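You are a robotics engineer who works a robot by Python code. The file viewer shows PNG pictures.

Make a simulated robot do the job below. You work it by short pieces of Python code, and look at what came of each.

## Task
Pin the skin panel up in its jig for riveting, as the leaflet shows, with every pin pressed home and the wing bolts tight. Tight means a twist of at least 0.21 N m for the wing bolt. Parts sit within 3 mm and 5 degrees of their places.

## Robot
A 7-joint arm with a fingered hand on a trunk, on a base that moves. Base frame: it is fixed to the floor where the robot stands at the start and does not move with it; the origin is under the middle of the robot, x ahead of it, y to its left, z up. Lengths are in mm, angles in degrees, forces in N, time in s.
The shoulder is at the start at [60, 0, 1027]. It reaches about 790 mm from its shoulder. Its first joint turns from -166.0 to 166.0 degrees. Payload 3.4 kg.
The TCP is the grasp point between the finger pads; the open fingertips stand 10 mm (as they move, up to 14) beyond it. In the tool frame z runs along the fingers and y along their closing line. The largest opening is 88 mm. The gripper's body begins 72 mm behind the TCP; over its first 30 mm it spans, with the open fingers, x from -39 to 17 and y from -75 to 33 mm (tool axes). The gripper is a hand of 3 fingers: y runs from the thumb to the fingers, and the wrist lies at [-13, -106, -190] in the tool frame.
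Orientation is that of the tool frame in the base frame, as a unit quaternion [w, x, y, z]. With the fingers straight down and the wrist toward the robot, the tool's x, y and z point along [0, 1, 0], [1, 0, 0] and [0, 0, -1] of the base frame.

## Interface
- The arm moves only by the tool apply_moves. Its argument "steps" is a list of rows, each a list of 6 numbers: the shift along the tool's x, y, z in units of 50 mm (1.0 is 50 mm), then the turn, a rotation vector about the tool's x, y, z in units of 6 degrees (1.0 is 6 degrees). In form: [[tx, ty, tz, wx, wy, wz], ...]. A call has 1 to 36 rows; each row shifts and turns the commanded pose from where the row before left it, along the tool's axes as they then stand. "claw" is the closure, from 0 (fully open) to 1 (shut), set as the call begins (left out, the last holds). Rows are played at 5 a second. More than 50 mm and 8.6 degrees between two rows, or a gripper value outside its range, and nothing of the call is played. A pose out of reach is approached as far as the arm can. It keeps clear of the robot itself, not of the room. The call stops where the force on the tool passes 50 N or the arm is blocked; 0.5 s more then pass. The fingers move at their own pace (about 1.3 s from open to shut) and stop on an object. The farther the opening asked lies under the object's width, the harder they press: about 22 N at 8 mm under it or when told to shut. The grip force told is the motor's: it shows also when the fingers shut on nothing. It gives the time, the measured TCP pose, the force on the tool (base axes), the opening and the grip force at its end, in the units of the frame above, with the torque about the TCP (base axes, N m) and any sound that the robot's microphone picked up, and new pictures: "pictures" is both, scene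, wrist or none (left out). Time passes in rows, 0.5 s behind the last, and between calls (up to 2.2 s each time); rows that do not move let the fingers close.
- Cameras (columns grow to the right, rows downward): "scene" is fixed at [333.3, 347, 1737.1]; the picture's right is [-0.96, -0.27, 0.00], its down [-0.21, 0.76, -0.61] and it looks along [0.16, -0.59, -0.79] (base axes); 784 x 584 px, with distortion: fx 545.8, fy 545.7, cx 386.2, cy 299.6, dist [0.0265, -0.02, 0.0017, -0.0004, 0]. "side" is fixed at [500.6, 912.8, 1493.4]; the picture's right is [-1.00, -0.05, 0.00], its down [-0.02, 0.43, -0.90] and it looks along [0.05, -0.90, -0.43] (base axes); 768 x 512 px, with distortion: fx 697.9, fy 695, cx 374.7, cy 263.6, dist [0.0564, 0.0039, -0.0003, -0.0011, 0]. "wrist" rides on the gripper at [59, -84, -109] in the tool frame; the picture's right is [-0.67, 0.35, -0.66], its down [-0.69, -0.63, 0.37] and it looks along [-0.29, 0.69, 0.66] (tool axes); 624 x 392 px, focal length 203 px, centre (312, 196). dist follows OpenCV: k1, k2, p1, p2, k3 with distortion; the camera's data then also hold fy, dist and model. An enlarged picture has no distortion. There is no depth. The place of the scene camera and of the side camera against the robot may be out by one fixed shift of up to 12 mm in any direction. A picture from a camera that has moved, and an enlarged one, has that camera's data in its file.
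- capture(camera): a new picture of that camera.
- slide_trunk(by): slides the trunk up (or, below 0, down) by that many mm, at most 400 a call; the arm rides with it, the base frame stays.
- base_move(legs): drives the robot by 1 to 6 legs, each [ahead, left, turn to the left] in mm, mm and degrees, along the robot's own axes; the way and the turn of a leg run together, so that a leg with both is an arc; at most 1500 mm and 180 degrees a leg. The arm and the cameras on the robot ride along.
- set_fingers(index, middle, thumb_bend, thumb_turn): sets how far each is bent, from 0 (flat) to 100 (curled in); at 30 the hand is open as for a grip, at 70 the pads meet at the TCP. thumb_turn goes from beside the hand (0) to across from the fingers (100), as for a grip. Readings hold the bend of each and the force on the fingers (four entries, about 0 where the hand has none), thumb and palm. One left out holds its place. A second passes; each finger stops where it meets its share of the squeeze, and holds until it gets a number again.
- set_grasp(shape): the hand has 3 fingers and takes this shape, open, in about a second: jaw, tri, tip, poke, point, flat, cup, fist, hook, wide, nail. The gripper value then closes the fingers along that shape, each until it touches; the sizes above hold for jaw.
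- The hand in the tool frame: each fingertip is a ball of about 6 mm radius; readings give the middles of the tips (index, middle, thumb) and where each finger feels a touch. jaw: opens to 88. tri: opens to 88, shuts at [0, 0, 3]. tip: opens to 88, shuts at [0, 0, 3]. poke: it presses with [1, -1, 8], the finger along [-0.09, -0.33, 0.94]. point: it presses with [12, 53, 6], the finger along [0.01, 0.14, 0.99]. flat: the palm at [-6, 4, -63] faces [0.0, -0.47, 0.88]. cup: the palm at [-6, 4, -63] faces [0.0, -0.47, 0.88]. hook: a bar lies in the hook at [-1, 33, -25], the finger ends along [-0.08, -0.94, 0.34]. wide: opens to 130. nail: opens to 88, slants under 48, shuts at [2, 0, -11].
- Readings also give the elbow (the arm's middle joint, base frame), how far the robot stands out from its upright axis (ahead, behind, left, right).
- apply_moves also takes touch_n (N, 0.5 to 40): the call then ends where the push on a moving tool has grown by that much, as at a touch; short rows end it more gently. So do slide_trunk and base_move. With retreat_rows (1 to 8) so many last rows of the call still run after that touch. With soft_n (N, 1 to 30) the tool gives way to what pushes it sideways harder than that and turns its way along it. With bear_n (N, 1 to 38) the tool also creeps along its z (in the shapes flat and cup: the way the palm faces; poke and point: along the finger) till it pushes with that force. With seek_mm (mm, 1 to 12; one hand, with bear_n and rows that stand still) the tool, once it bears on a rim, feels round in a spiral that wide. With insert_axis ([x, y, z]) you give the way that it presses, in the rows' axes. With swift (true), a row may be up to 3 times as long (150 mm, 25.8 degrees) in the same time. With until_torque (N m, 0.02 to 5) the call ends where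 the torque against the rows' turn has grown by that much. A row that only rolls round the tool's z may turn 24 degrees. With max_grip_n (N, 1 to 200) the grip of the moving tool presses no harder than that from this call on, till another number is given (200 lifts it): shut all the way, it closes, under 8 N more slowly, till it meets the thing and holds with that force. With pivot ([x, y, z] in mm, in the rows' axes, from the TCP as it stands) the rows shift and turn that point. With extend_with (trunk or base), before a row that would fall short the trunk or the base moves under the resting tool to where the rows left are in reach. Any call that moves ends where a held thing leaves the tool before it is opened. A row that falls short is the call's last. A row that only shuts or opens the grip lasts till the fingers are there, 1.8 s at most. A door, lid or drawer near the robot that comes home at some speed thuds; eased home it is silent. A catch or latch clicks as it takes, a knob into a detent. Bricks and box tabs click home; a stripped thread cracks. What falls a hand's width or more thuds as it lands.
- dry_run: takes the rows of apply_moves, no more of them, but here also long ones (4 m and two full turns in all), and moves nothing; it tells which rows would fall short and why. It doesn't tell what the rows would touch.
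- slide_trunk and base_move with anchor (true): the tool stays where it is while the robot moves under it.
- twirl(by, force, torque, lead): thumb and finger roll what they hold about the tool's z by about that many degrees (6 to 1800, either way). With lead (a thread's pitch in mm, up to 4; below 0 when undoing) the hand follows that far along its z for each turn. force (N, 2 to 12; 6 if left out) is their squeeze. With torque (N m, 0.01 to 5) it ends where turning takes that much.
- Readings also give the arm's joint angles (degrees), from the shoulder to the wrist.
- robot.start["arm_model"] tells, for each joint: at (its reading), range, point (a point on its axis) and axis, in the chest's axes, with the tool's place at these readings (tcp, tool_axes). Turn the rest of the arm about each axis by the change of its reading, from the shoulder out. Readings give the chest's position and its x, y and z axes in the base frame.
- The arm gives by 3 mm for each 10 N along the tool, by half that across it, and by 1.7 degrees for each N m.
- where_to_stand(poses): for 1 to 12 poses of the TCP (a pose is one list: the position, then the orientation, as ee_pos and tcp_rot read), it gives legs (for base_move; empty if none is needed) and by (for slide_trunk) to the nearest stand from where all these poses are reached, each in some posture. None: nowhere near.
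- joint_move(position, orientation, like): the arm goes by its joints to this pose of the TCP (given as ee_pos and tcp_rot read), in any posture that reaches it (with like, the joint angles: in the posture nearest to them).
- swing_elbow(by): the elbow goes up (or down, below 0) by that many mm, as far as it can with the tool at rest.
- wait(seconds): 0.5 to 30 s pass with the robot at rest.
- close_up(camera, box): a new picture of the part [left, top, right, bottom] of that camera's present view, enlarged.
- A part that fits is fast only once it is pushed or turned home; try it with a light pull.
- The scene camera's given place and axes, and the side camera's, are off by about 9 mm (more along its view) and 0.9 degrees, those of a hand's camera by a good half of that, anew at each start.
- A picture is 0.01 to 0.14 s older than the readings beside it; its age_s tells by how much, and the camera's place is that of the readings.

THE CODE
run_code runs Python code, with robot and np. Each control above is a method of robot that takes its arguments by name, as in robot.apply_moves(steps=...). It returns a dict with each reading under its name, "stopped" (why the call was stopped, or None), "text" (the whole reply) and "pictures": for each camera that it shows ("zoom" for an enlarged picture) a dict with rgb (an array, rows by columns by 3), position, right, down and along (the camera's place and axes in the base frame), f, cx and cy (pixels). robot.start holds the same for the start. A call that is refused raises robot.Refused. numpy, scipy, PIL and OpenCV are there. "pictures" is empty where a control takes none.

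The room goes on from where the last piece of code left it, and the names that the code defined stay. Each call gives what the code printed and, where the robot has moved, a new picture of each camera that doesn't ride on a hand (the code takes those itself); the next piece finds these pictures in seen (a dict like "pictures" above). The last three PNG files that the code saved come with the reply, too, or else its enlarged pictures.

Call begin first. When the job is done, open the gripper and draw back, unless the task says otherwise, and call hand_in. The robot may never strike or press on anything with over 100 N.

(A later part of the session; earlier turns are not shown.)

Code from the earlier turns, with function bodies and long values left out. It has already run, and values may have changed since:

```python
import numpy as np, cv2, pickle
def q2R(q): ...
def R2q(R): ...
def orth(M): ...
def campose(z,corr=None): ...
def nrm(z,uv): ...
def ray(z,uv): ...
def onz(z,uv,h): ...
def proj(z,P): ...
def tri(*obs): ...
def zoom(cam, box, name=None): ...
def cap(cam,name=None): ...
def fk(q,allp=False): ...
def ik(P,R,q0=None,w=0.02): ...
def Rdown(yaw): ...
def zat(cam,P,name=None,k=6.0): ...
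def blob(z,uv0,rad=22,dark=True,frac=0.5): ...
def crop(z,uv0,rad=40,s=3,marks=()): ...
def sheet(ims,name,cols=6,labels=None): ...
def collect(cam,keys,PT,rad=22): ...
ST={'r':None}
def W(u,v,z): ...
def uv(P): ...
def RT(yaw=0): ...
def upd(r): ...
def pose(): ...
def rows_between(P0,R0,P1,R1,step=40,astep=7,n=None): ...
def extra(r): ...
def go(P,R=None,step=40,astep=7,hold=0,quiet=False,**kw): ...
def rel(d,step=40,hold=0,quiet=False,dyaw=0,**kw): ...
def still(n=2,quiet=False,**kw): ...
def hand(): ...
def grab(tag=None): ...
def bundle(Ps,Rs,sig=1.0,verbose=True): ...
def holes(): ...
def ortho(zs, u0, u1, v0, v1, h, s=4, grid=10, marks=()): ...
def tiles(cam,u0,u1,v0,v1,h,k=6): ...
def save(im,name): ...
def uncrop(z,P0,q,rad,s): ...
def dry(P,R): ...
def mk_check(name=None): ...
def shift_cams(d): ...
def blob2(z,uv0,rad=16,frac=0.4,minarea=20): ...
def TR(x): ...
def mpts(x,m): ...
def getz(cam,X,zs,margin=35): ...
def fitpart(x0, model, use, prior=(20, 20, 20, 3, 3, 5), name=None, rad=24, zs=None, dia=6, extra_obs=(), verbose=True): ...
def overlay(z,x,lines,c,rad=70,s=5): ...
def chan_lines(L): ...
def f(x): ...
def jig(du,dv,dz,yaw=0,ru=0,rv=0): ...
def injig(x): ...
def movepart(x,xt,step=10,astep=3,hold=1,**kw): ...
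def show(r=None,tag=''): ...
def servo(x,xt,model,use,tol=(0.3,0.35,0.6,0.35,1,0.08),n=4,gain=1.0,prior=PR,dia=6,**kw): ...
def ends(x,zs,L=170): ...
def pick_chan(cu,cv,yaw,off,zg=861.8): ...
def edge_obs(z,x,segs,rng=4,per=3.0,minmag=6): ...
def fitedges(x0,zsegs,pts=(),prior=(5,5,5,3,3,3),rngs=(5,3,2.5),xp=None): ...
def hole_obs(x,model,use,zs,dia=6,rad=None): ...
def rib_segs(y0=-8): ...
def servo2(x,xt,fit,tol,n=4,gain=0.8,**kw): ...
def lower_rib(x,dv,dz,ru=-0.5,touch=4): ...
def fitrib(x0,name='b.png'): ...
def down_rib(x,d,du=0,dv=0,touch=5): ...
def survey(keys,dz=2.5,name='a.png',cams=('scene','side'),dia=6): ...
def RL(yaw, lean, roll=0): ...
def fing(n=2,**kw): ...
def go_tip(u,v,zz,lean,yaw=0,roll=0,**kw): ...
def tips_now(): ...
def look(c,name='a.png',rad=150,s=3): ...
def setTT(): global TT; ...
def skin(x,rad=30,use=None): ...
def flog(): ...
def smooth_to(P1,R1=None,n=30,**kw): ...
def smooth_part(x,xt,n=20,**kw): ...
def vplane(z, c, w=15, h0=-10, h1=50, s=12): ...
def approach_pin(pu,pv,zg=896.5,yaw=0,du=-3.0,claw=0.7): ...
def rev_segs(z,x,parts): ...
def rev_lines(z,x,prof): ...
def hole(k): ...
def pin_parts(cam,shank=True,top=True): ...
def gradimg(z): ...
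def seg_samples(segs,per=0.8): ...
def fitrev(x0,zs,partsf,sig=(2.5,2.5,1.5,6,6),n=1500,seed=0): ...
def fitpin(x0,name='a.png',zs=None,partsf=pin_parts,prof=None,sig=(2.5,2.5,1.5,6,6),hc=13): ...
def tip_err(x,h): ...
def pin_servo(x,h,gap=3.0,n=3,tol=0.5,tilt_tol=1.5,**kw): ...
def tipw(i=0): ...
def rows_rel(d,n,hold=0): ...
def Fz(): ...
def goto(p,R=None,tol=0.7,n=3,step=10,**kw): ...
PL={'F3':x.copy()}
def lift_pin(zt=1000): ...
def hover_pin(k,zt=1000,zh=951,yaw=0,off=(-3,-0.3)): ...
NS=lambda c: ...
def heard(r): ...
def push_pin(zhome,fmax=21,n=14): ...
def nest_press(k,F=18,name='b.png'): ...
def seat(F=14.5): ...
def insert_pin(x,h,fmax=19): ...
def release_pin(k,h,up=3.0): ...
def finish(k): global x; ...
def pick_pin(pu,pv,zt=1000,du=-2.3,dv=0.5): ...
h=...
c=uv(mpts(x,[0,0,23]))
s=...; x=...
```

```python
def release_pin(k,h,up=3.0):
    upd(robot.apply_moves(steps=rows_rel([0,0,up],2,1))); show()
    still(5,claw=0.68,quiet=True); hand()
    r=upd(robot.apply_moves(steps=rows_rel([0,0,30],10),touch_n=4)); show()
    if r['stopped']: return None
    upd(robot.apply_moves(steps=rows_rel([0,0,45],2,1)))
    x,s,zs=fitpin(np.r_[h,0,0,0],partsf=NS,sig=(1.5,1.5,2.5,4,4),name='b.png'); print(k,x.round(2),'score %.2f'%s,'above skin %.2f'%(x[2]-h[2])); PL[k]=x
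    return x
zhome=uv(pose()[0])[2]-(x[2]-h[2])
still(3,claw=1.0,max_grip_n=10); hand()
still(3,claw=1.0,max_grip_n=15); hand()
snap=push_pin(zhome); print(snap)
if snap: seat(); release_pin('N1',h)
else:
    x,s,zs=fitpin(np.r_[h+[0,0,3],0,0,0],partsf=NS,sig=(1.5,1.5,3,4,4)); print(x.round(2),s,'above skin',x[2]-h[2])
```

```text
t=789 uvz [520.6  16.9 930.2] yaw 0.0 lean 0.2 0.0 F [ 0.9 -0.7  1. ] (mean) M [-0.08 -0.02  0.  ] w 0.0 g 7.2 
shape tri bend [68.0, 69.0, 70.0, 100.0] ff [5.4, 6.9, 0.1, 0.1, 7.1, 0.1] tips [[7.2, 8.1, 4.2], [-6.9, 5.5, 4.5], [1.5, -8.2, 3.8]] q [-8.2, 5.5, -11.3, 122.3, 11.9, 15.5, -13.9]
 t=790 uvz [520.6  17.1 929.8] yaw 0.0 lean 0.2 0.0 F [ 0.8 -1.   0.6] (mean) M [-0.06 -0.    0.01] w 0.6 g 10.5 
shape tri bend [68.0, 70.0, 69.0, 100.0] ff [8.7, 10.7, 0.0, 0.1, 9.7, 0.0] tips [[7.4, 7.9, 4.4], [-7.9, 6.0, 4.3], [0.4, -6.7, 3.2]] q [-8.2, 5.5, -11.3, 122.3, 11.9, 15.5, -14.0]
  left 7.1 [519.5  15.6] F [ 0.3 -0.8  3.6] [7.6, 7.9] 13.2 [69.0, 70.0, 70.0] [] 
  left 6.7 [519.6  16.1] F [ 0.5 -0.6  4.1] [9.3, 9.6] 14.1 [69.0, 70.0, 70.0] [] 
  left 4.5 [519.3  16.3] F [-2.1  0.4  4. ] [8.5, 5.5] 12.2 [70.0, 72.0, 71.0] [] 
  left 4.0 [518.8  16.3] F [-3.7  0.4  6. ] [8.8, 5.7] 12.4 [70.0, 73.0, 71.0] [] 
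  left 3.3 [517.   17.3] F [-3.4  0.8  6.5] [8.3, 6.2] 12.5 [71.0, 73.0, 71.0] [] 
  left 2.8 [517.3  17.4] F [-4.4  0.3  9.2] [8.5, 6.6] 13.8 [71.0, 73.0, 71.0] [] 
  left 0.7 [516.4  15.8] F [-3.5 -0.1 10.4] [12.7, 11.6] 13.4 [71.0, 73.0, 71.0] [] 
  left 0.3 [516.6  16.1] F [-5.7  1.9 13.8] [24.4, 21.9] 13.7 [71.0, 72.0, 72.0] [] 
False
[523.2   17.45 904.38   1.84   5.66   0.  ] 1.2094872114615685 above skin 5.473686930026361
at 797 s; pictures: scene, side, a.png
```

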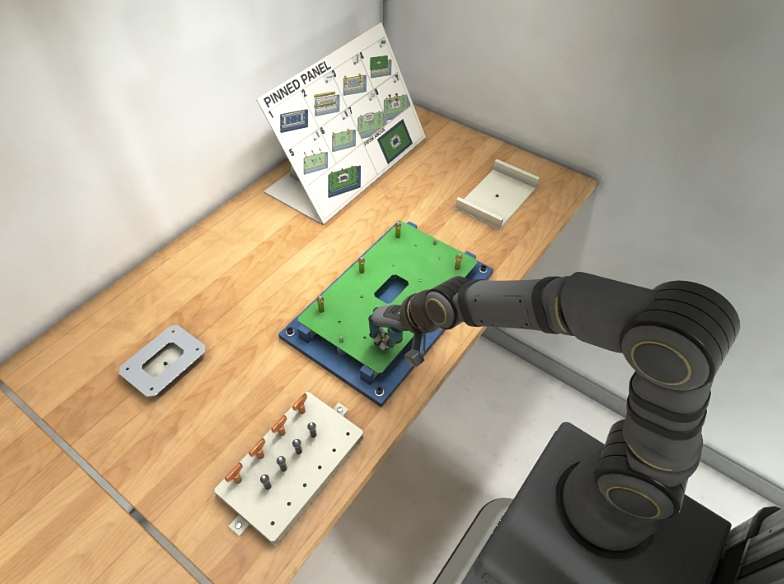

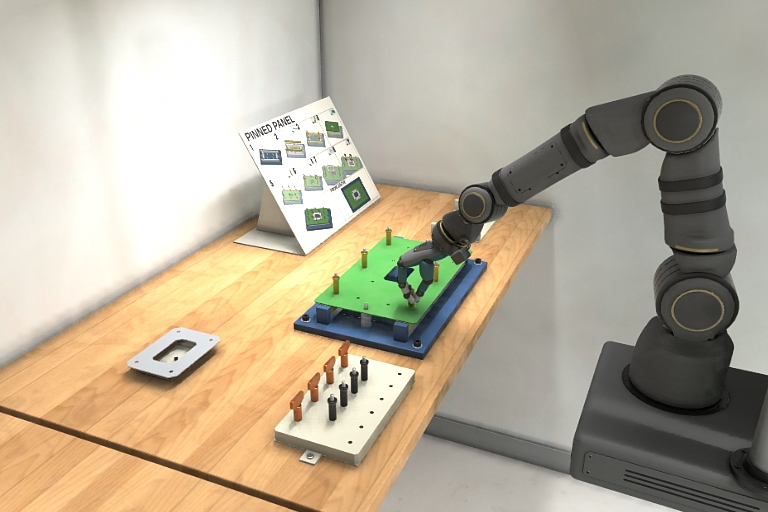

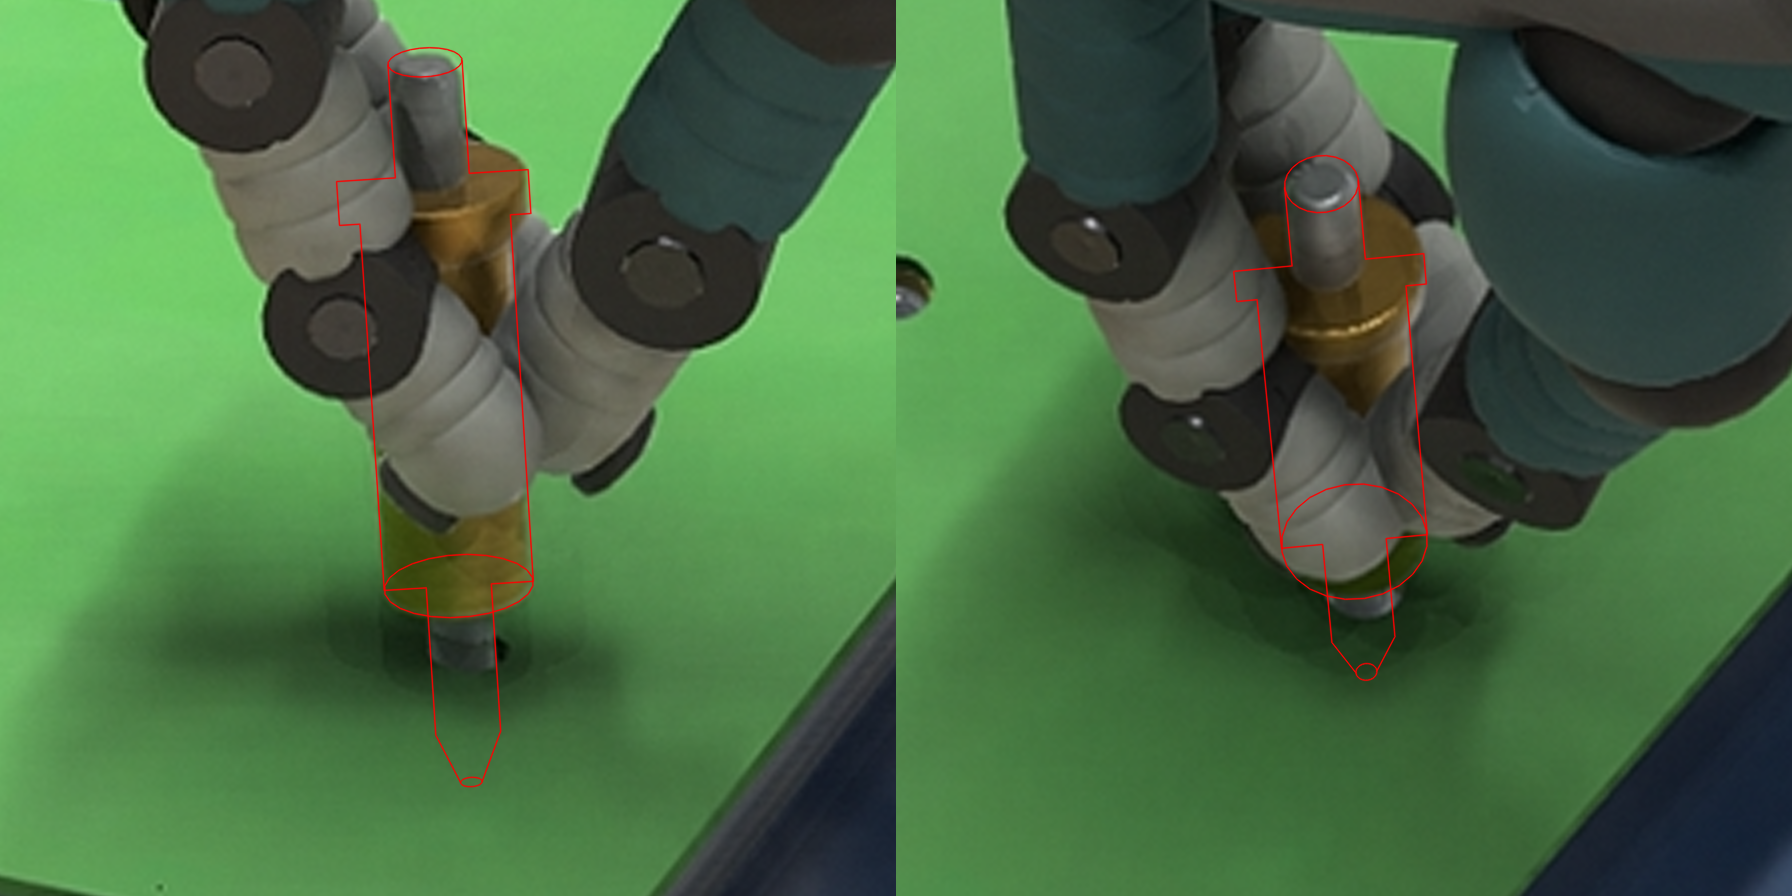

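```python
def regrip(h,dz0=5):
    global x
    upd(robot.apply_moves(steps=rows_rel([0,0,3],2,1)))
    still(5,claw=0.65,max_grip_n=6,quiet=True)
    x,s,zs=fitpin(np.r_[h+[0,0,dz0],0,0,0],partsf=NS,sig=(1.5,1.5,3,4,4),name=None); print(x.round(2),s,'above skin',x[2]-h[2])
    c=uv(mpts(x,[0,0,23])); c[:2]=c[:2]*0.6+h[:2]*0.4
    tg=np.array([c[0]-2.0,c[1]-0.8,x[2]+26.5])
    go(W(*tg),RT(0),step=3,astep=2,hold=2)
    if np.abs(uv(pose()[0])-tg).max()>1.2: rel((tg-uv(pose()[0]))*0.7,hold=2)
    r=still(8,claw=1.0,max_grip_n=6,quiet=True)
    r=still(4,claw=1.0,max_grip_n=10); hand()
    x,s,zs=fitpin(np.r_[h+[0,0,x[2]-h[2]],0,0,0],partsf=NS,sig=(1.5,1.5,3,4,4)); print(x.round(2),s,'above skin',x[2]-h[2])
regrip(h)
```

```text
[521.73  18.17 904.68   1.5    0.46   0.  ] 1.5385107344686317 above skin 5.769290432443199
 t=803 uvz [524.3  16.4 927.6] yaw -0.3 lean 0.3 0.2 F [-0.4  0.2 -0.3] (mean) M [-0.01 -0.01 -0.03] w 30.3 g 0.1 
 t=804 uvz [520.   16.7 929.9] yaw -0.3 lean 0.3 0.2 F [ 0.  -0.1  0.3] (mean) M [0.04 0.01 0.  ] w 30.3 g 0.0 
 t=808 uvz [518.8  17.  931.2] yaw -0.3 lean 0.3 0.2 F [-0.1 -0.2 -0.4] (mean) M [-0.03  0.02 -0.01] w 2.5 g 9.1 
shape tri bend [69.0, 70.0, 69.0, 100.0] ff [4.6, 5.3, 0.0, 0.0, 7.0, 0.1] tips [[6.5, 6.6, 2.2], [-7.6, 6.8, 2.8], [1.1, -7.9, 1.6]] q [-8.5, 5.7, -11.3, 122.2, 11.5, 15.3, -13.0]
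[522.3   17.91 904.72   0.71   1.83   0.  ] 1.436935590220527 above skin 5.808243130862593
at 808 s; pictures: scene, side, a.png
```

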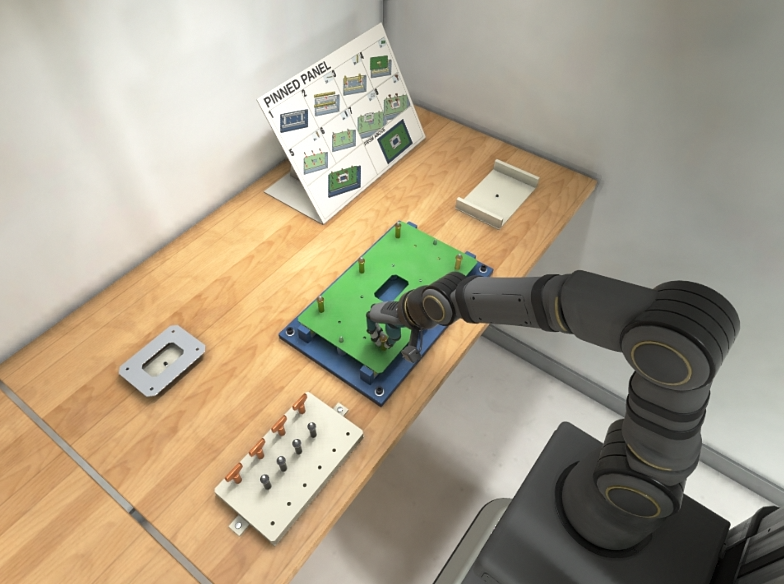

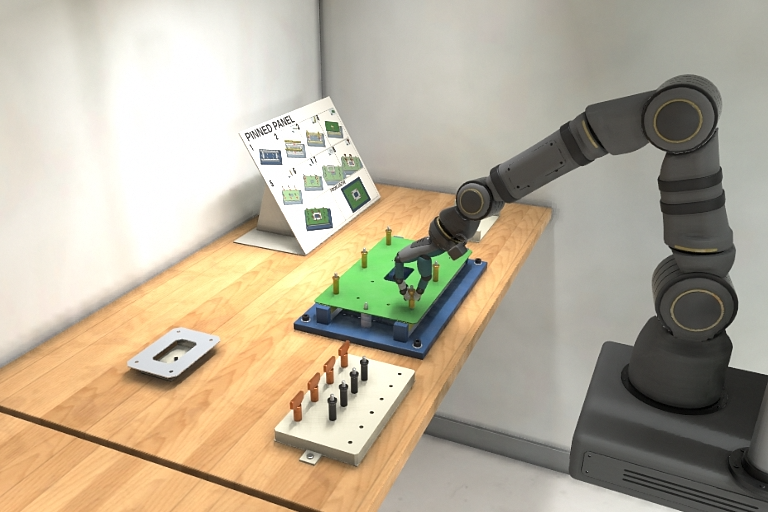

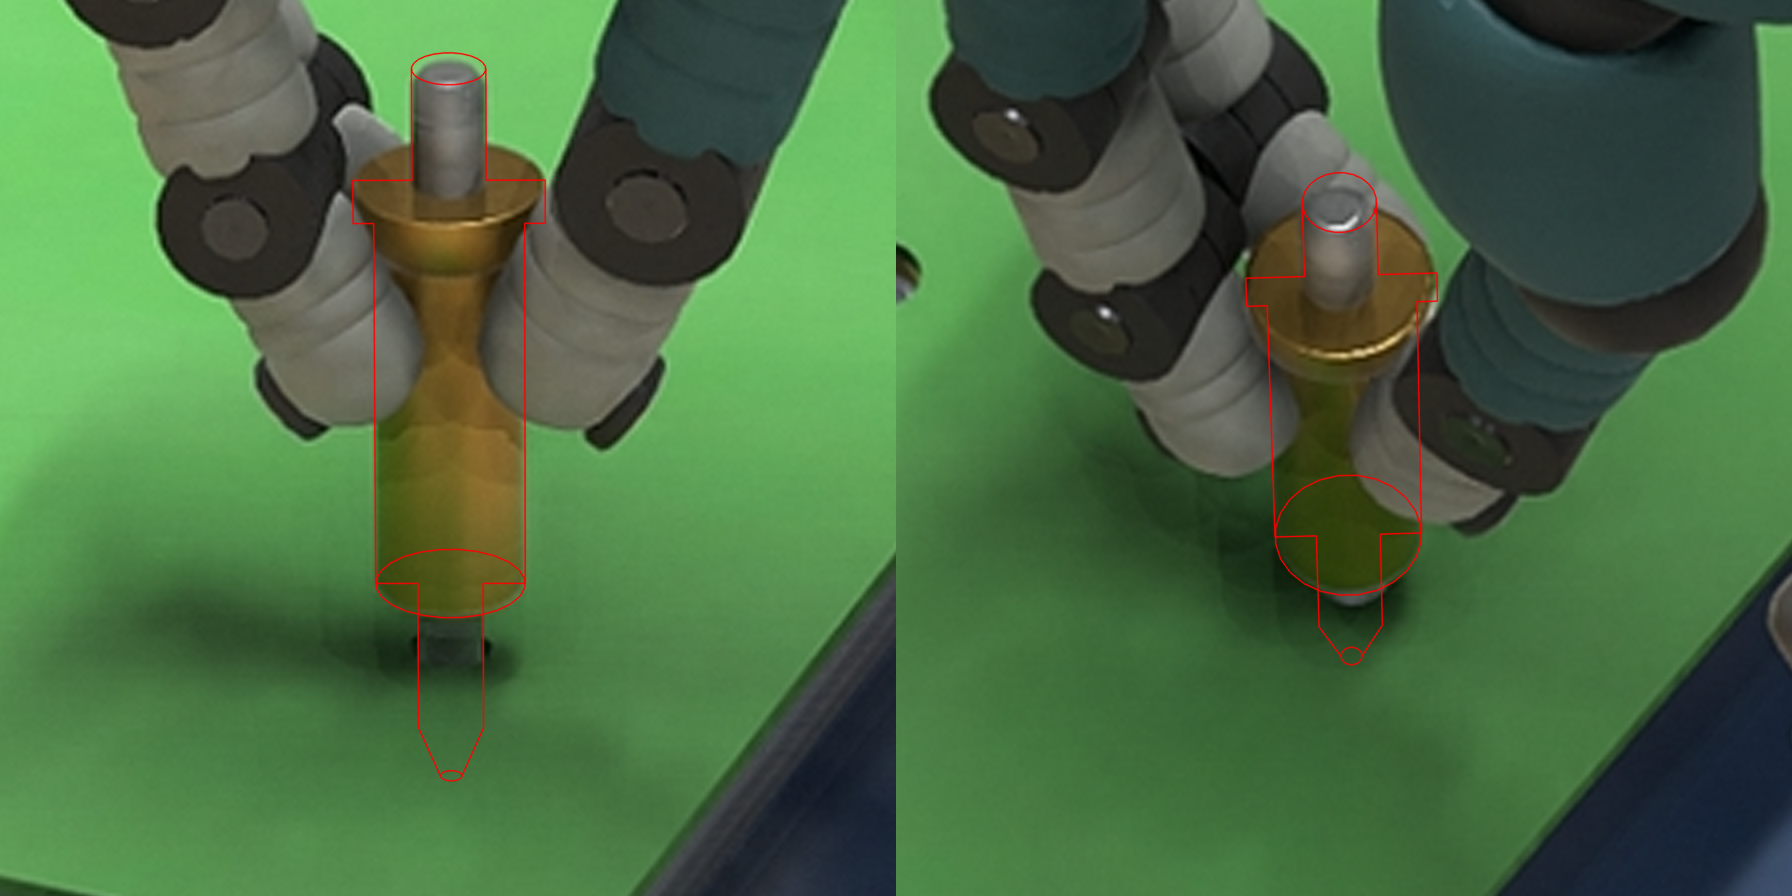

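```python
zhome=uv(pose()[0])[2]-(x[2]-h[2])
still(3,claw=1.0,max_grip_n=14); hand()
snap=push_pin(zhome); print(snap)
if snap: seat(); release_pin('N1',h)
else:
    x,s,zs=fitpin(np.r_[h+[0,0,3],0,0,0],partsf=NS,sig=(1.5,1.5,3,4,4)); print(x.round(2),s,'above skin',x[2]-h[2])
```

```text
t=809 uvz [518.9  16.8 931.2] yaw -0.3 lean 0.3 0.2 F [ 0.3 -0.9  0.1] (mean) M [-0.01  0.01 -0.05] w 2.2 g 9.8 
shape tri bend [70.0, 70.0, 69.0, 100.0] ff [4.3, 6.5, 0.1, 0.0, 8.6, 0.1] tips [[8.1, 5.9, 3.0], [-7.6, 6.8, 2.8], [0.1, -7.9, 1.4]] q [-8.5, 5.8, -11.4, 122.2, 11.4, 15.3, -12.9]
  left 4.6 [520.1  16.2] F [ 0.3 -0.9  2.3] [11.3, 16.3] 13.3 [69.0, 69.0, 69.0] [] 
  left 4.9 [521.1  16. ] F [ 1.1 -2.1  5.9] [9.6, 14.5] 13.8 [69.0, 69.0, 69.0] [] 
  left 4.5 [521.3  16.2] F [ 1.1 -1.9  7.5] [9.8, 14.5] 14.1 [70.0, 70.0, 69.0] [] 
  left 3.5 [521.3  15.1] F [ 0.6 -1.5  9.8] [9.6, 14.4] 14.6 [70.0, 70.0, 69.0] [] 
  left 1.3 [521.6  14.4] F [ 0.9 -1.7 11.7] [9.5, 13.9] 14.5 [70.0, 70.0, 69.0] [] 
  left 0.8 [521.7  14.7] F [-0.4 -0.5 12.7] [8.4, 10.2] 14.4 [70.0, 70.0, 69.0] [] 
  left -0.9 [520.3  15.1] F [-0.4 -0.3  9.9] [8.7, 9.5] 13.8 [70.0, 70.0, 69.0] ['heard: snap'] 
True
  seat dz -0.3 [-0.3 -0.3 10.9] [70.0, 70.0, 69.0] []
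  seat dz -0.7 [-0.8 -0.2 13.3] [70.0, 70.0, 69.0] []
  seat dz -0.9 [-1.2  0.3 15.4] [70.0, 70.0, 69.0] []
 t=819 uvz [520.1  16.3 923.8] yaw -0.2 lean 0.5 0.2 F [-0.4  0.  11.2]  M [ 0.01 -0.03  0.  ] w 1.6 g 14.1 
shape tri bend [57.0, 57.0, 58.0, 100.0] ff [0.0, 0.0, 0.0, 0.0, 0.0, 0.0] tips [[6.7, 19.3, 3.6], [-7.0, 19.9, 3.4], [0.4, -21.3, 3.1]] q [-7.3, 6.4, -10.5, 123.0, 13.8, 13.5, -15.4]
 t=825 uvz [519.8  17.3 949. ] yaw -0.3 lean 0.1 -0.2 F [ 0.1  0.  -0.7]  M [-0.   -0.02 -0.01] w 26.3 g 0.0 
N1 [522.12  17.59 899.16   1.9    1.58   0.  ] score 1.61 above skin 0.25
at 826 s; pictures: scene, side, b.png
```

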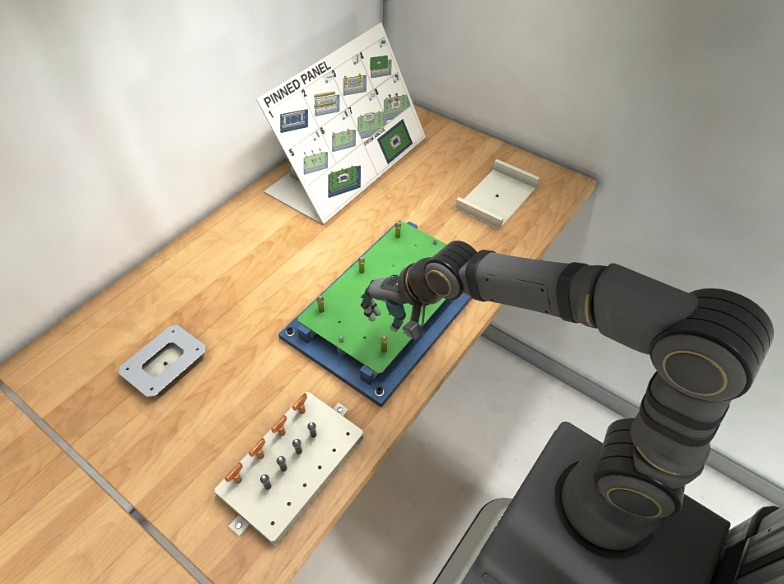

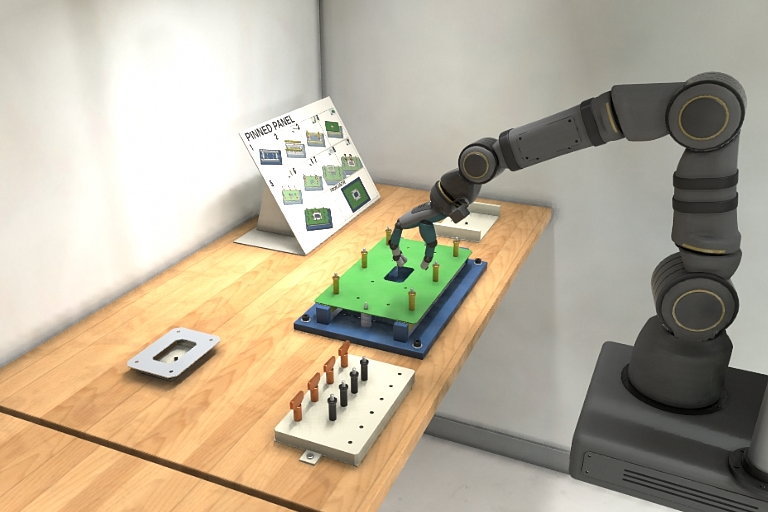

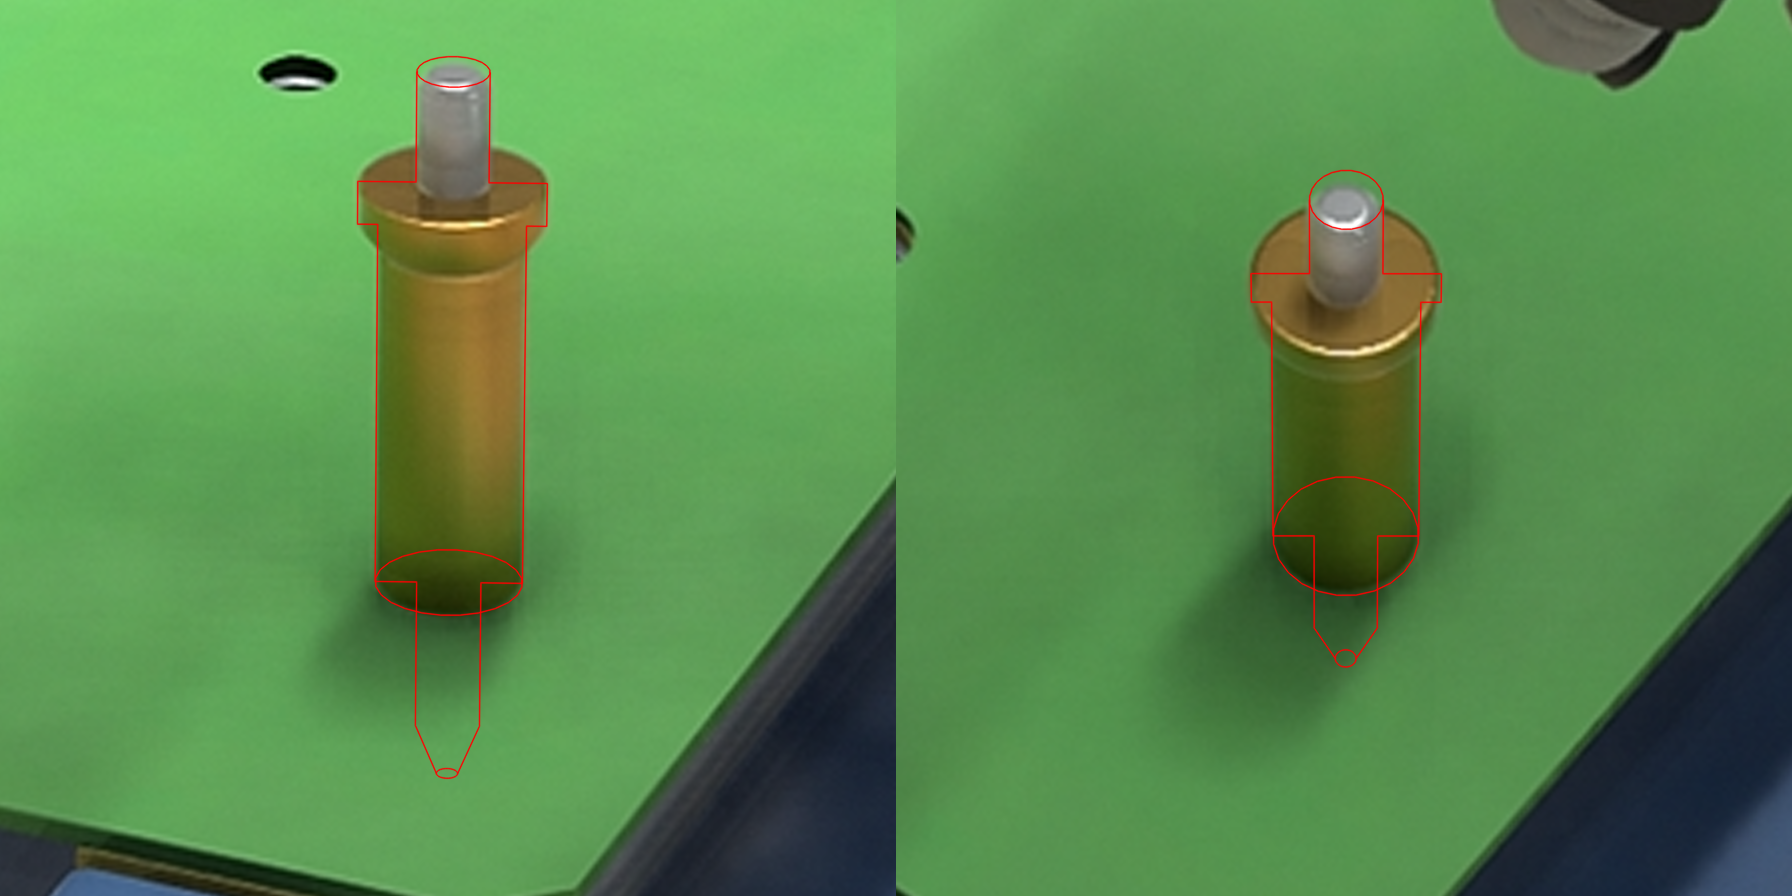

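```python
def pick_pin(pu,pv,zt=1000,du=-2.0,dv=-0.8):
    P=uv(pose()[0])
    if P[2]<zt-8: go(W(P[0],P[1],zt),quiet=True)
    x,s,_=fitpin(np.array([pu,pv,870,0,0,0]),name=None,partsf=NS,sig=(1.0,1.0,1,2,2)); c=uv(mpts(x,[0,0,22])); print('rack pin',x.round(2),'score %.2f'%s,c.round(2))
    if np.hypot(c[0]-pu,c[1]-pv)<1.2: pu,pv=(c[0]+pu)/2,(c[1]+pv)/2
    tg=np.array([pu+du,pv+dv,896.8])
    go(W(tg[0],tg[1],zt),RT(0),quiet=True,claw=0.72,max_grip_n=6)
    go(W(tg[0],tg[1],945),RT(0),quiet=True)
    go(W(tg[0],tg[1],925),RT(0),step=10,hold=1,quiet=True)
    r=go(W(tg[0],tg[1],899),RT(0),step=4,touch_n=3,quiet=True)
    if r['stopped']: show(); return False
    go(W(*tg),RT(0),step=2,hold=2)
    if np.abs(uv(pose()[0])-tg).max()>1.2: rel((tg-uv(pose()[0]))*0.6,hold=2)
    for t in range(3):
        r=still(8,claw=1.0,max_grip_n=6,quiet=True)
        r=still(4,claw=1.0,max_grip_n=10); hand()
        ff=r['finger forces']; b=r['bend']
        if min(ff[0],ff[1])>=1.0 and ff[4]>=3 and abs(b[0]-b[1])<=2.1: break
        print('uneven grip'); still(4,claw=0.72,quiet=True); upd(robot.apply_moves(steps=rows_rel([0,-0.9*np.sign(b[0]-b[1]),0],1,2)))
    else: return False
    lift_pin(zt); return True
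def push_pin(zhome,fmax=19,n=16):
    snap=False
    for i in range(n):
        F=Fz(); lat=np.clip(F[:2]*0.12,-0.5,0.5)*(np.abs(F[:2])>1.2)
        r=upd(robot.apply_moves(steps=rows_rel([lat[0],lat[1],-1.6],2,2))); F=Fz(); P=uv(pose()[0]); dep=P[2]-zhome; b=r['bend']
        print('  left %.1f'%dep,P[:2].round(1),'F',F.round(1),r['finger forces'][:2],r['finger forces'][4],b[:3],heard(r),r['stopped'] or '')
        snap=bool(heard(r))
        if snap or r['stopped'] or dep<-3.5 or F[2]>fmax or np.hypot(*F[:2])>4.5 or (F[2]>7 and (abs(b[0]-b[1])>=4 or b[0]+b[1]>=144)): break
    return snap
def insert_pin(x,h,grip=14,fmax=19):
    zhome=uv(pose()[0])[2]-(x[2]-h[2]); print('zhome %.1f'%zhome)
    te=tip_err(x,h); d=x[2]-h[2]-5
    r=upd(robot.apply_moves(steps=rows_rel([-te[0]*0.7,-te[1]*0.7,-1.5],1)+rows_rel([0,0,-d+1.5],int(d/1.5)),touch_n=4)); show()
    dep=uv(pose()[0])[2]-zhome
    if dep>13: print('stopped high',dep); return False
    r=still(3,claw=1.0,max_grip_n=grip,quiet=True)
    snap=push_pin(zhome,fmax=fmax)
    if snap: seat()
    return snap
def release_pin(k,h,up=3.0,claw=0.75):
    upd(robot.apply_moves(steps=rows_rel([0,0,up],2,1))); show()
    still(5,claw=claw,quiet=True); hand()
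    r=upd(robot.apply_moves(steps=rows_rel([0,0,30],10),touch_n=4)); show()
    if r['stopped']: return None
    upd(robot.apply_moves(steps=rows_rel([0,0,45],2,1)))
    x,s,zs=fitpin(np.r_[h,0,0,0],partsf=NS,sig=(1.5,1.5,2.5,4,4),name='b.png'); print(k,x.round(2),'score %.2f'%s,'above skin %.2f'%(x[2]-h[2])); PL[k]=x
    return x
if pick_pin(526.1,209.1):
    x,h=hover_pin('B1',off=(-2,-0.8),zh=953)
    x=pin_servo(x,h,tol=0.7)
```

```text
rack pin [526.32 209.12 869.85   0.82   0.52   0.  ] score 2.37 [526.52 208.81 891.85]
 t=833 uvz [525.2 208.8 896.9] yaw -0.4 lean 0.4 0.2 F [0.1 0.2 0.3] (mean) M [ 0.01 -0.01  0.  ] w 23.4 g 0.0 
 t=836 uvz [525.3 208.7 896.7] yaw -0.4 lean 0.4 0.2 F [ 0.3  0.  -0.1] (mean) M [ 0.02 -0.02  0.  ] w 0.1 g 6.8 
shape tri bend [70.0, 68.0, 69.0, 100.0] ff [4.5, 5.9, 0.0, 0.0, 7.3, 0.0] tips [[6.7, 4.4, 4.1], [-8.0, 6.3, 4.5], [0.7, -7.9, 2.4]] q [-32.8, 18.6, -5.0, 112.4, -45.4, 21.2, 67.0]
 t=838 uvz [ 526.2  205.3 1000.1] yaw -0.4 lean 0.4 0.2 F [0.1 0.5 0.2]  M [-0.04 -0.05  0.02] w 0.5 g 7.2 
shape tri bend [70.0, 69.0, 69.0, 100.0] ff [4.9, 7.4, 0.0, 0.1, 7.8, 0.1] tips [[6.7, 4.4, 4.1], [-7.6, 7.8, 2.8], [0.7, -7.9, 2.4]] q [-26.3, 8.6, 1.8, 104.8, -28.8, 36.0, 46.5]
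 t=844 uvz [ 626.7 -233.3  951.6] yaw -0.1 lean 0.0 0.3 F [ 0.2 -0.2 -0.4] (mean) M [ 0.   -0.03 -0.02] w 0.0 g 9.8 
pin [ 628.82 -233.94  924.84    4.71    2.28    0.  ] score 1.92 tip err [ 0.63 -0.6  10.05]
shape tri bend [70.0, 68.0, 69.0, 100.0] ff [5.3, 8.7, 0.0, 0.0, 9.2, 0.0] tips [[6.8, 2.8, 3.8], [-6.9, 7.3, 3.6], [0.3, -8.6, 3.5]] q [31.3, 42.7, 0.1, 63.6, 27.2, 44.5, -46.4]
tip err [-0.8   0.52  3.75] tilt [-0.5  0.3] score 1.84 
tip err [ 0.04 -0.16  3.7 ] tilt [ 0.6 -0.5] score 1.64
at 846 s; pictures: scene, side, a.png
```

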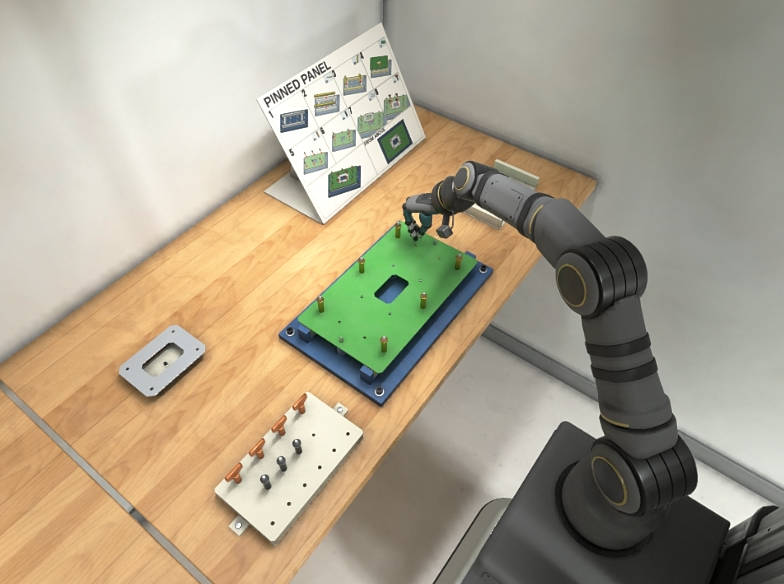

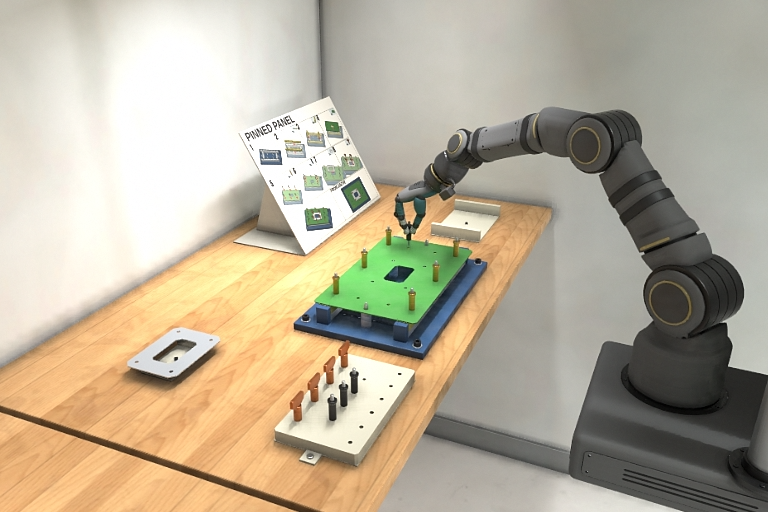

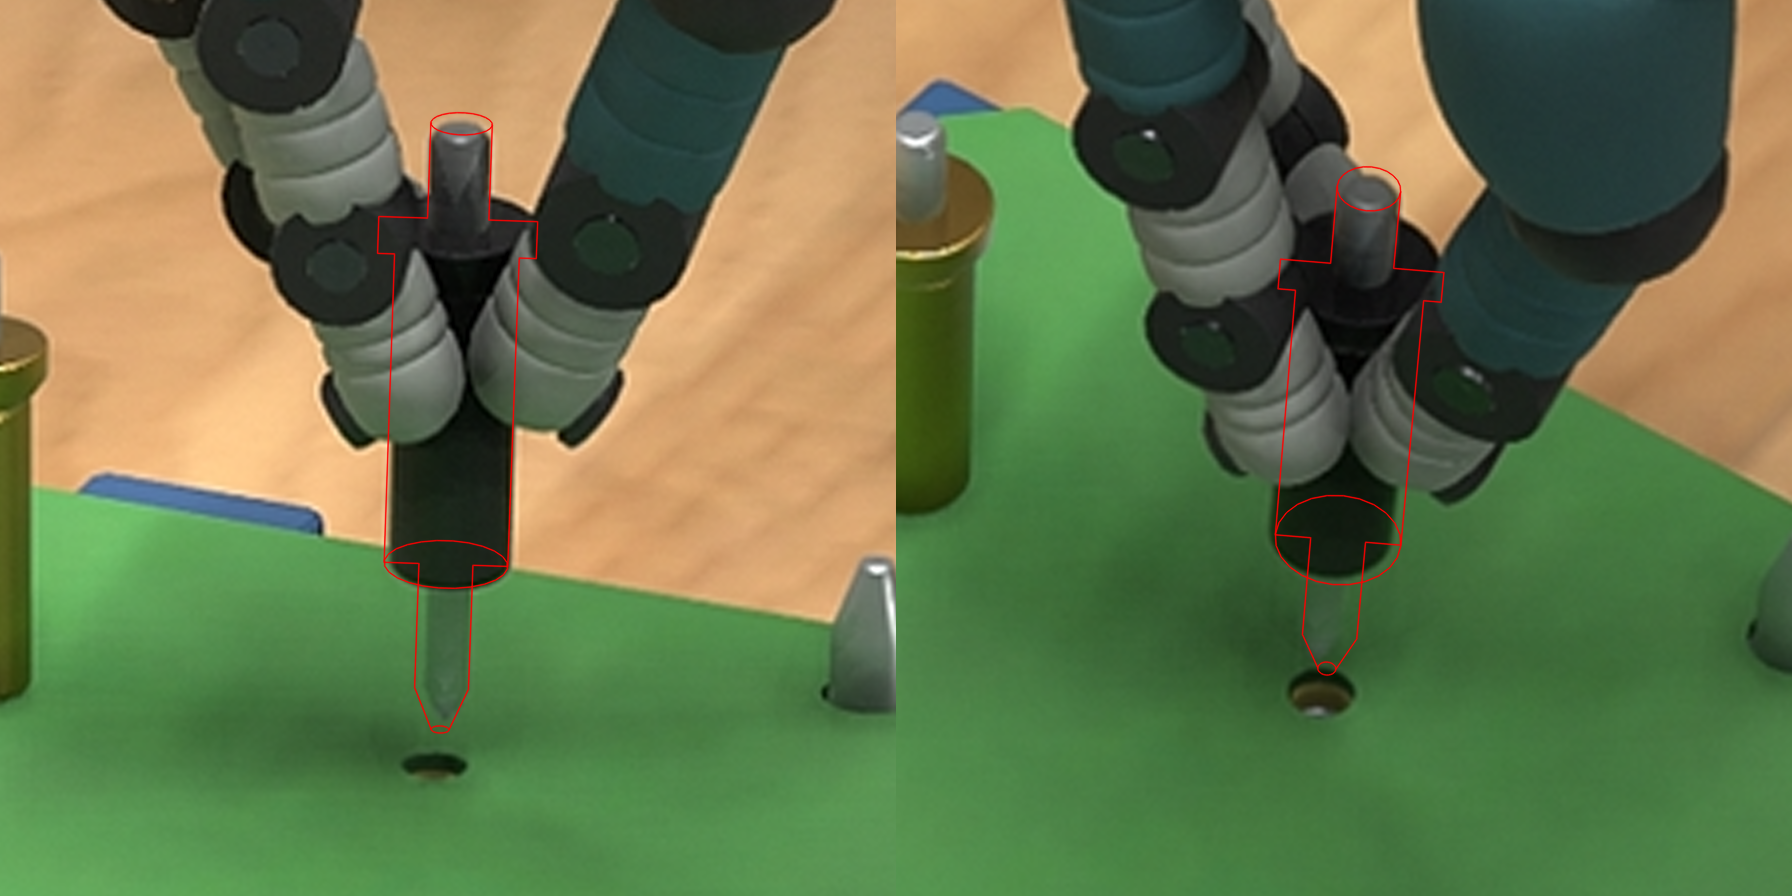

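```python
PINK=[(-16,0.7),(-12.5,2.0),(0,2.0),(0,5.5),(29.5,5.5),(29.5,7),(33,7),(33,2.7),(42,2.7)]
def blk_parts(cam):
    p=[('cyl',0.8,12 if cam=='side' else 8,5.4,5.4),('arc',0.15,5.35,-75,75)]
    p+=[('cyl',-11.5,-4 if cam=='side' else -7,2.0,2.0),('cyl',-15.2,-12.8,0.9,1.9)]
    p+=[('cyl',35,40.5,2.6,2.6),('arc',41.6,2.15,115,245),('arc',32.9,6.95,125,235)]
    return p
KW=dict(partsf=blk_parts,prof=PINK)
x,s,zs=fitpin(x,**KW); print(x.round(2),s,tip_err(x,h).round(2))
if np.hypot(*tip_err(x,h)[:2])>0.8: x=pin_servo(x,h,tol=0.7,**KW)
finish('B1')
```

```text
[ 627.46 -232.41  918.41    0.81   -0.41    0.  ] 1.7591534445993575 [ 0.01 -0.16  3.56]
zhome 924.9
 t=848 uvz [ 623.3 -231.2  939.6] yaw 0.0 lean 3.0 -4.4 F [1.1 0.7 0.6]  M [-0.    0.01 -0.01] w 0.1 g 10.0 STOP:stopped in row 8: the force on the tool changed by as much as was asked; the commanded pose now lies on the row's line, as far along as the tool got
stopped high 14.656785743644946
snap False
 t=848 uvz [ 623.3 -231.2  939.6] yaw 0.0 lean 3.0 -4.4 F [1.1 0.7 0.6]  M [-0.    0.01 -0.01] w 0.1 g 10.0 STOP:stopped in row 8: the force on the tool changed by as much as was asked; the commanded pose now lies on the row's line, as far along as the tool got
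[ 629.95 -232.38  912.39    3.03   -0.96    0.  ] 1.736719451683632 above skin 13.537275850913943
at 848 s; pictures: scene, side, a.png
```

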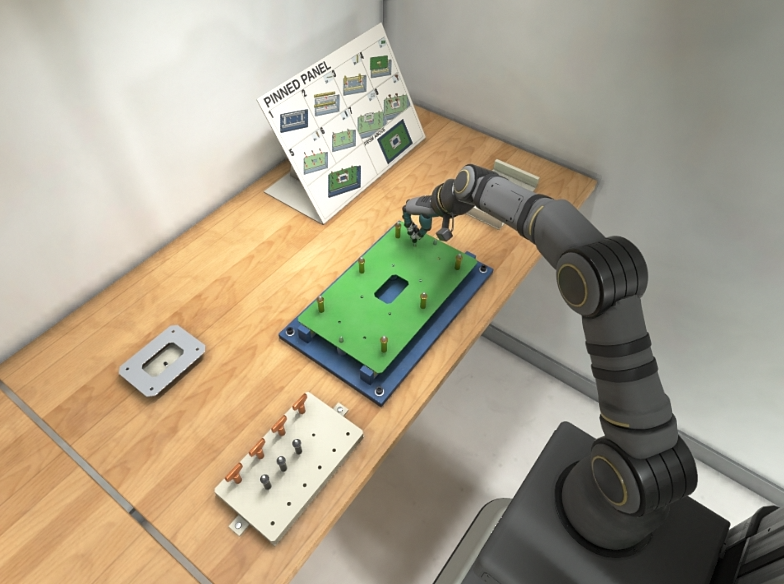

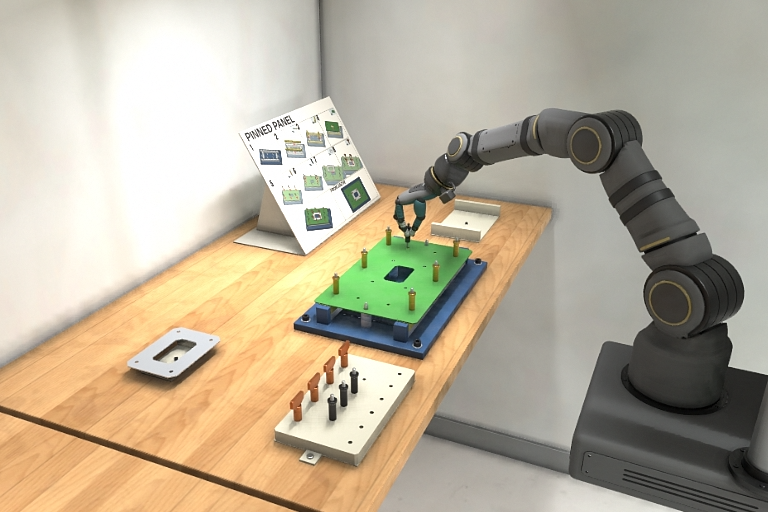

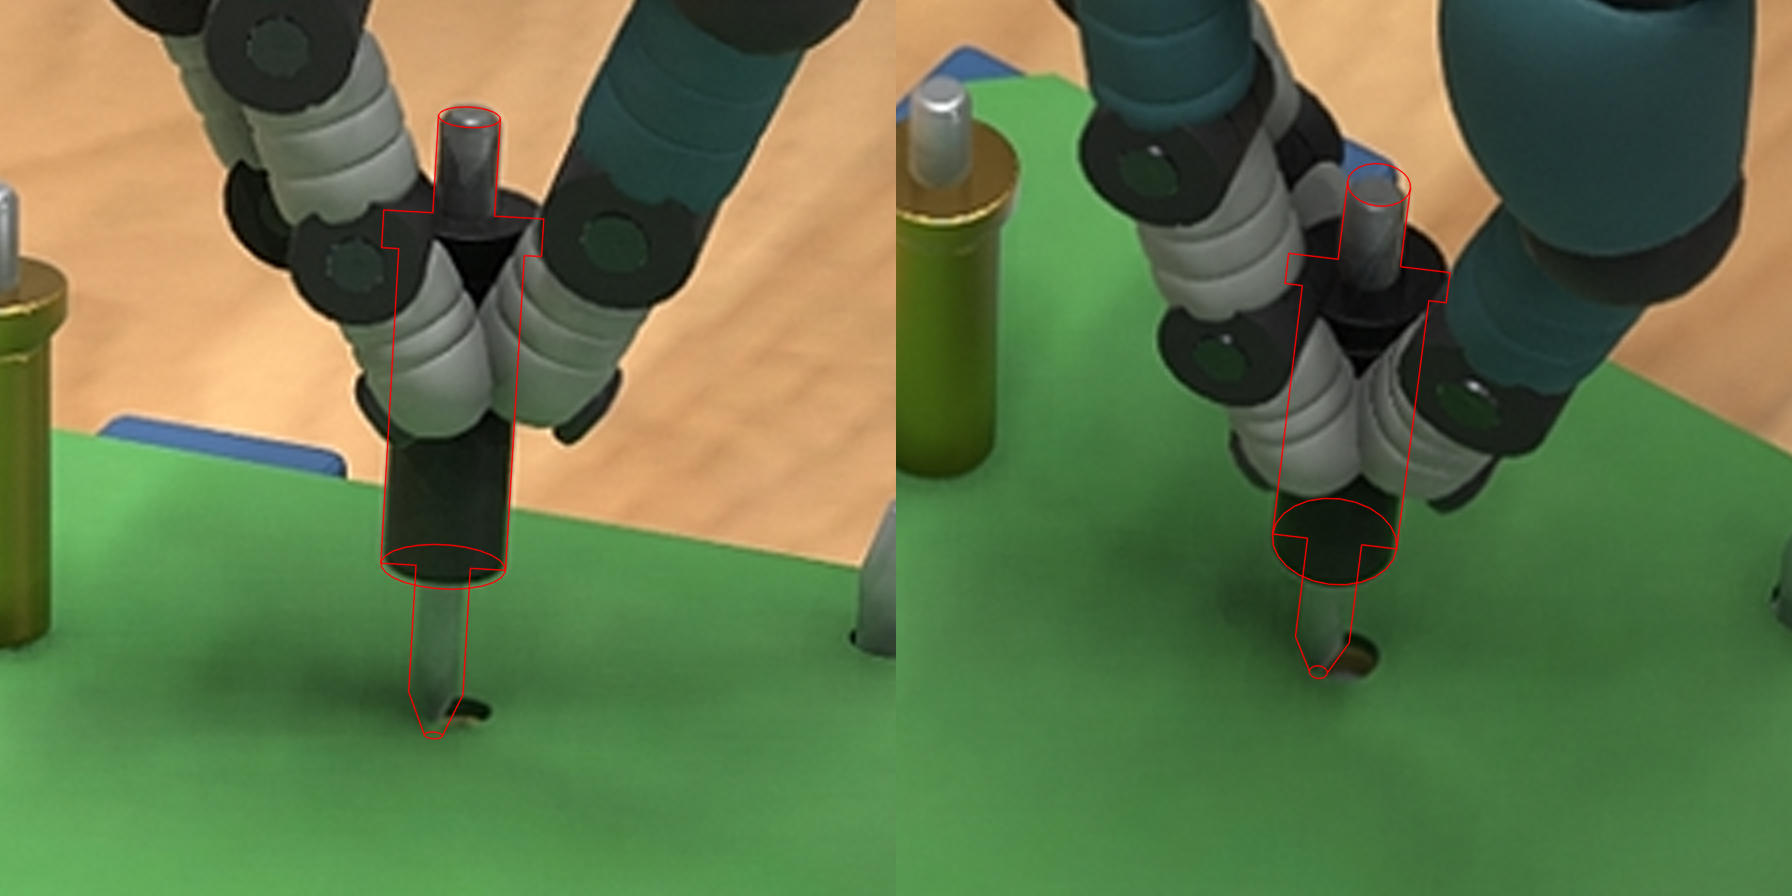

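```python
hand()
upd(robot.apply_moves(steps=rows_rel([0,0,5],2,2))); hand()
PINK=[(-15,0.7),(-11.5,2.0),(0,2.0),(0,5.5),(29.5,5.5),(29.5,7),(33,7),(33,2.7),(42,2.7)]
def blk_parts(cam):
    p=[('cyl',0.8,12 if cam=='side' else 8,5.4,5.4),('arc',0.15,5.35,-75,75)]
    p+=[('cyl',-11,-4 if cam=='side' else -7,2.0,2.0),('cyl',-14.2,-12,0.9,1.8)]
    p+=[('cyl',35,40.5,2.6,2.6),('arc',41.6,2.15,115,245),('arc',32.9,6.95,125,235)]
    return p
KW=dict(partsf=blk_parts,prof=PINK)
x,s,zs=fitpin(x+[0,0,5,0,0,0],**KW); print(x.round(2),s,tip_err(x,h).round(2))
x=pin_servo(x,h,gap=1.5,tol=0.7,tilt_tol=2.5,**KW); hand()
```

```text
shape tri bend [71.0, 68.0, 71.0, 100.0] ff [10.7, 14.4, 0.1, 0.0, 8.7, 0.1] tips [[7.5, 2.8, 3.5], [-7.4, 7.1, 5.0], [2.8, -5.7, 1.7]] q [31.3, 38.5, 1.8, 73.8, 28.0, 33.7, -51.1]
shape tri bend [71.0, 68.0, 71.0, 100.0] ff [10.1, 14.1, 0.1, 0.0, 8.7, 0.1] tips [[6.7, 3.1, 3.3], [-7.4, 7.1, 5.0], [2.8, -5.7, 1.7]] q [31.2, 38.4, 1.4, 73.1, 27.7, 35.0, -50.4]
[ 628.38 -230.18  917.42    3.85   -0.16    0.  ] 1.925615863622386 [0.87 2.92 2.6 ]
tip err [-0.17 -0.16  2.11] tilt [-0.5  1.6] score 1.95 
shape tri bend [71.0, 68.0, 71.0, 100.0] ff [11.6, 16.0, 0.0, 0.0, 8.3, 0.1] tips [[6.7, 3.1, 3.3], [-7.4, 7.1, 5.0], [2.8, -5.7, 1.7]] q [28.8, 37.2, -0.2, 75.2, 25.3, 32.0, -49.6]
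at 849 s; pictures: scene, side, a.png
```

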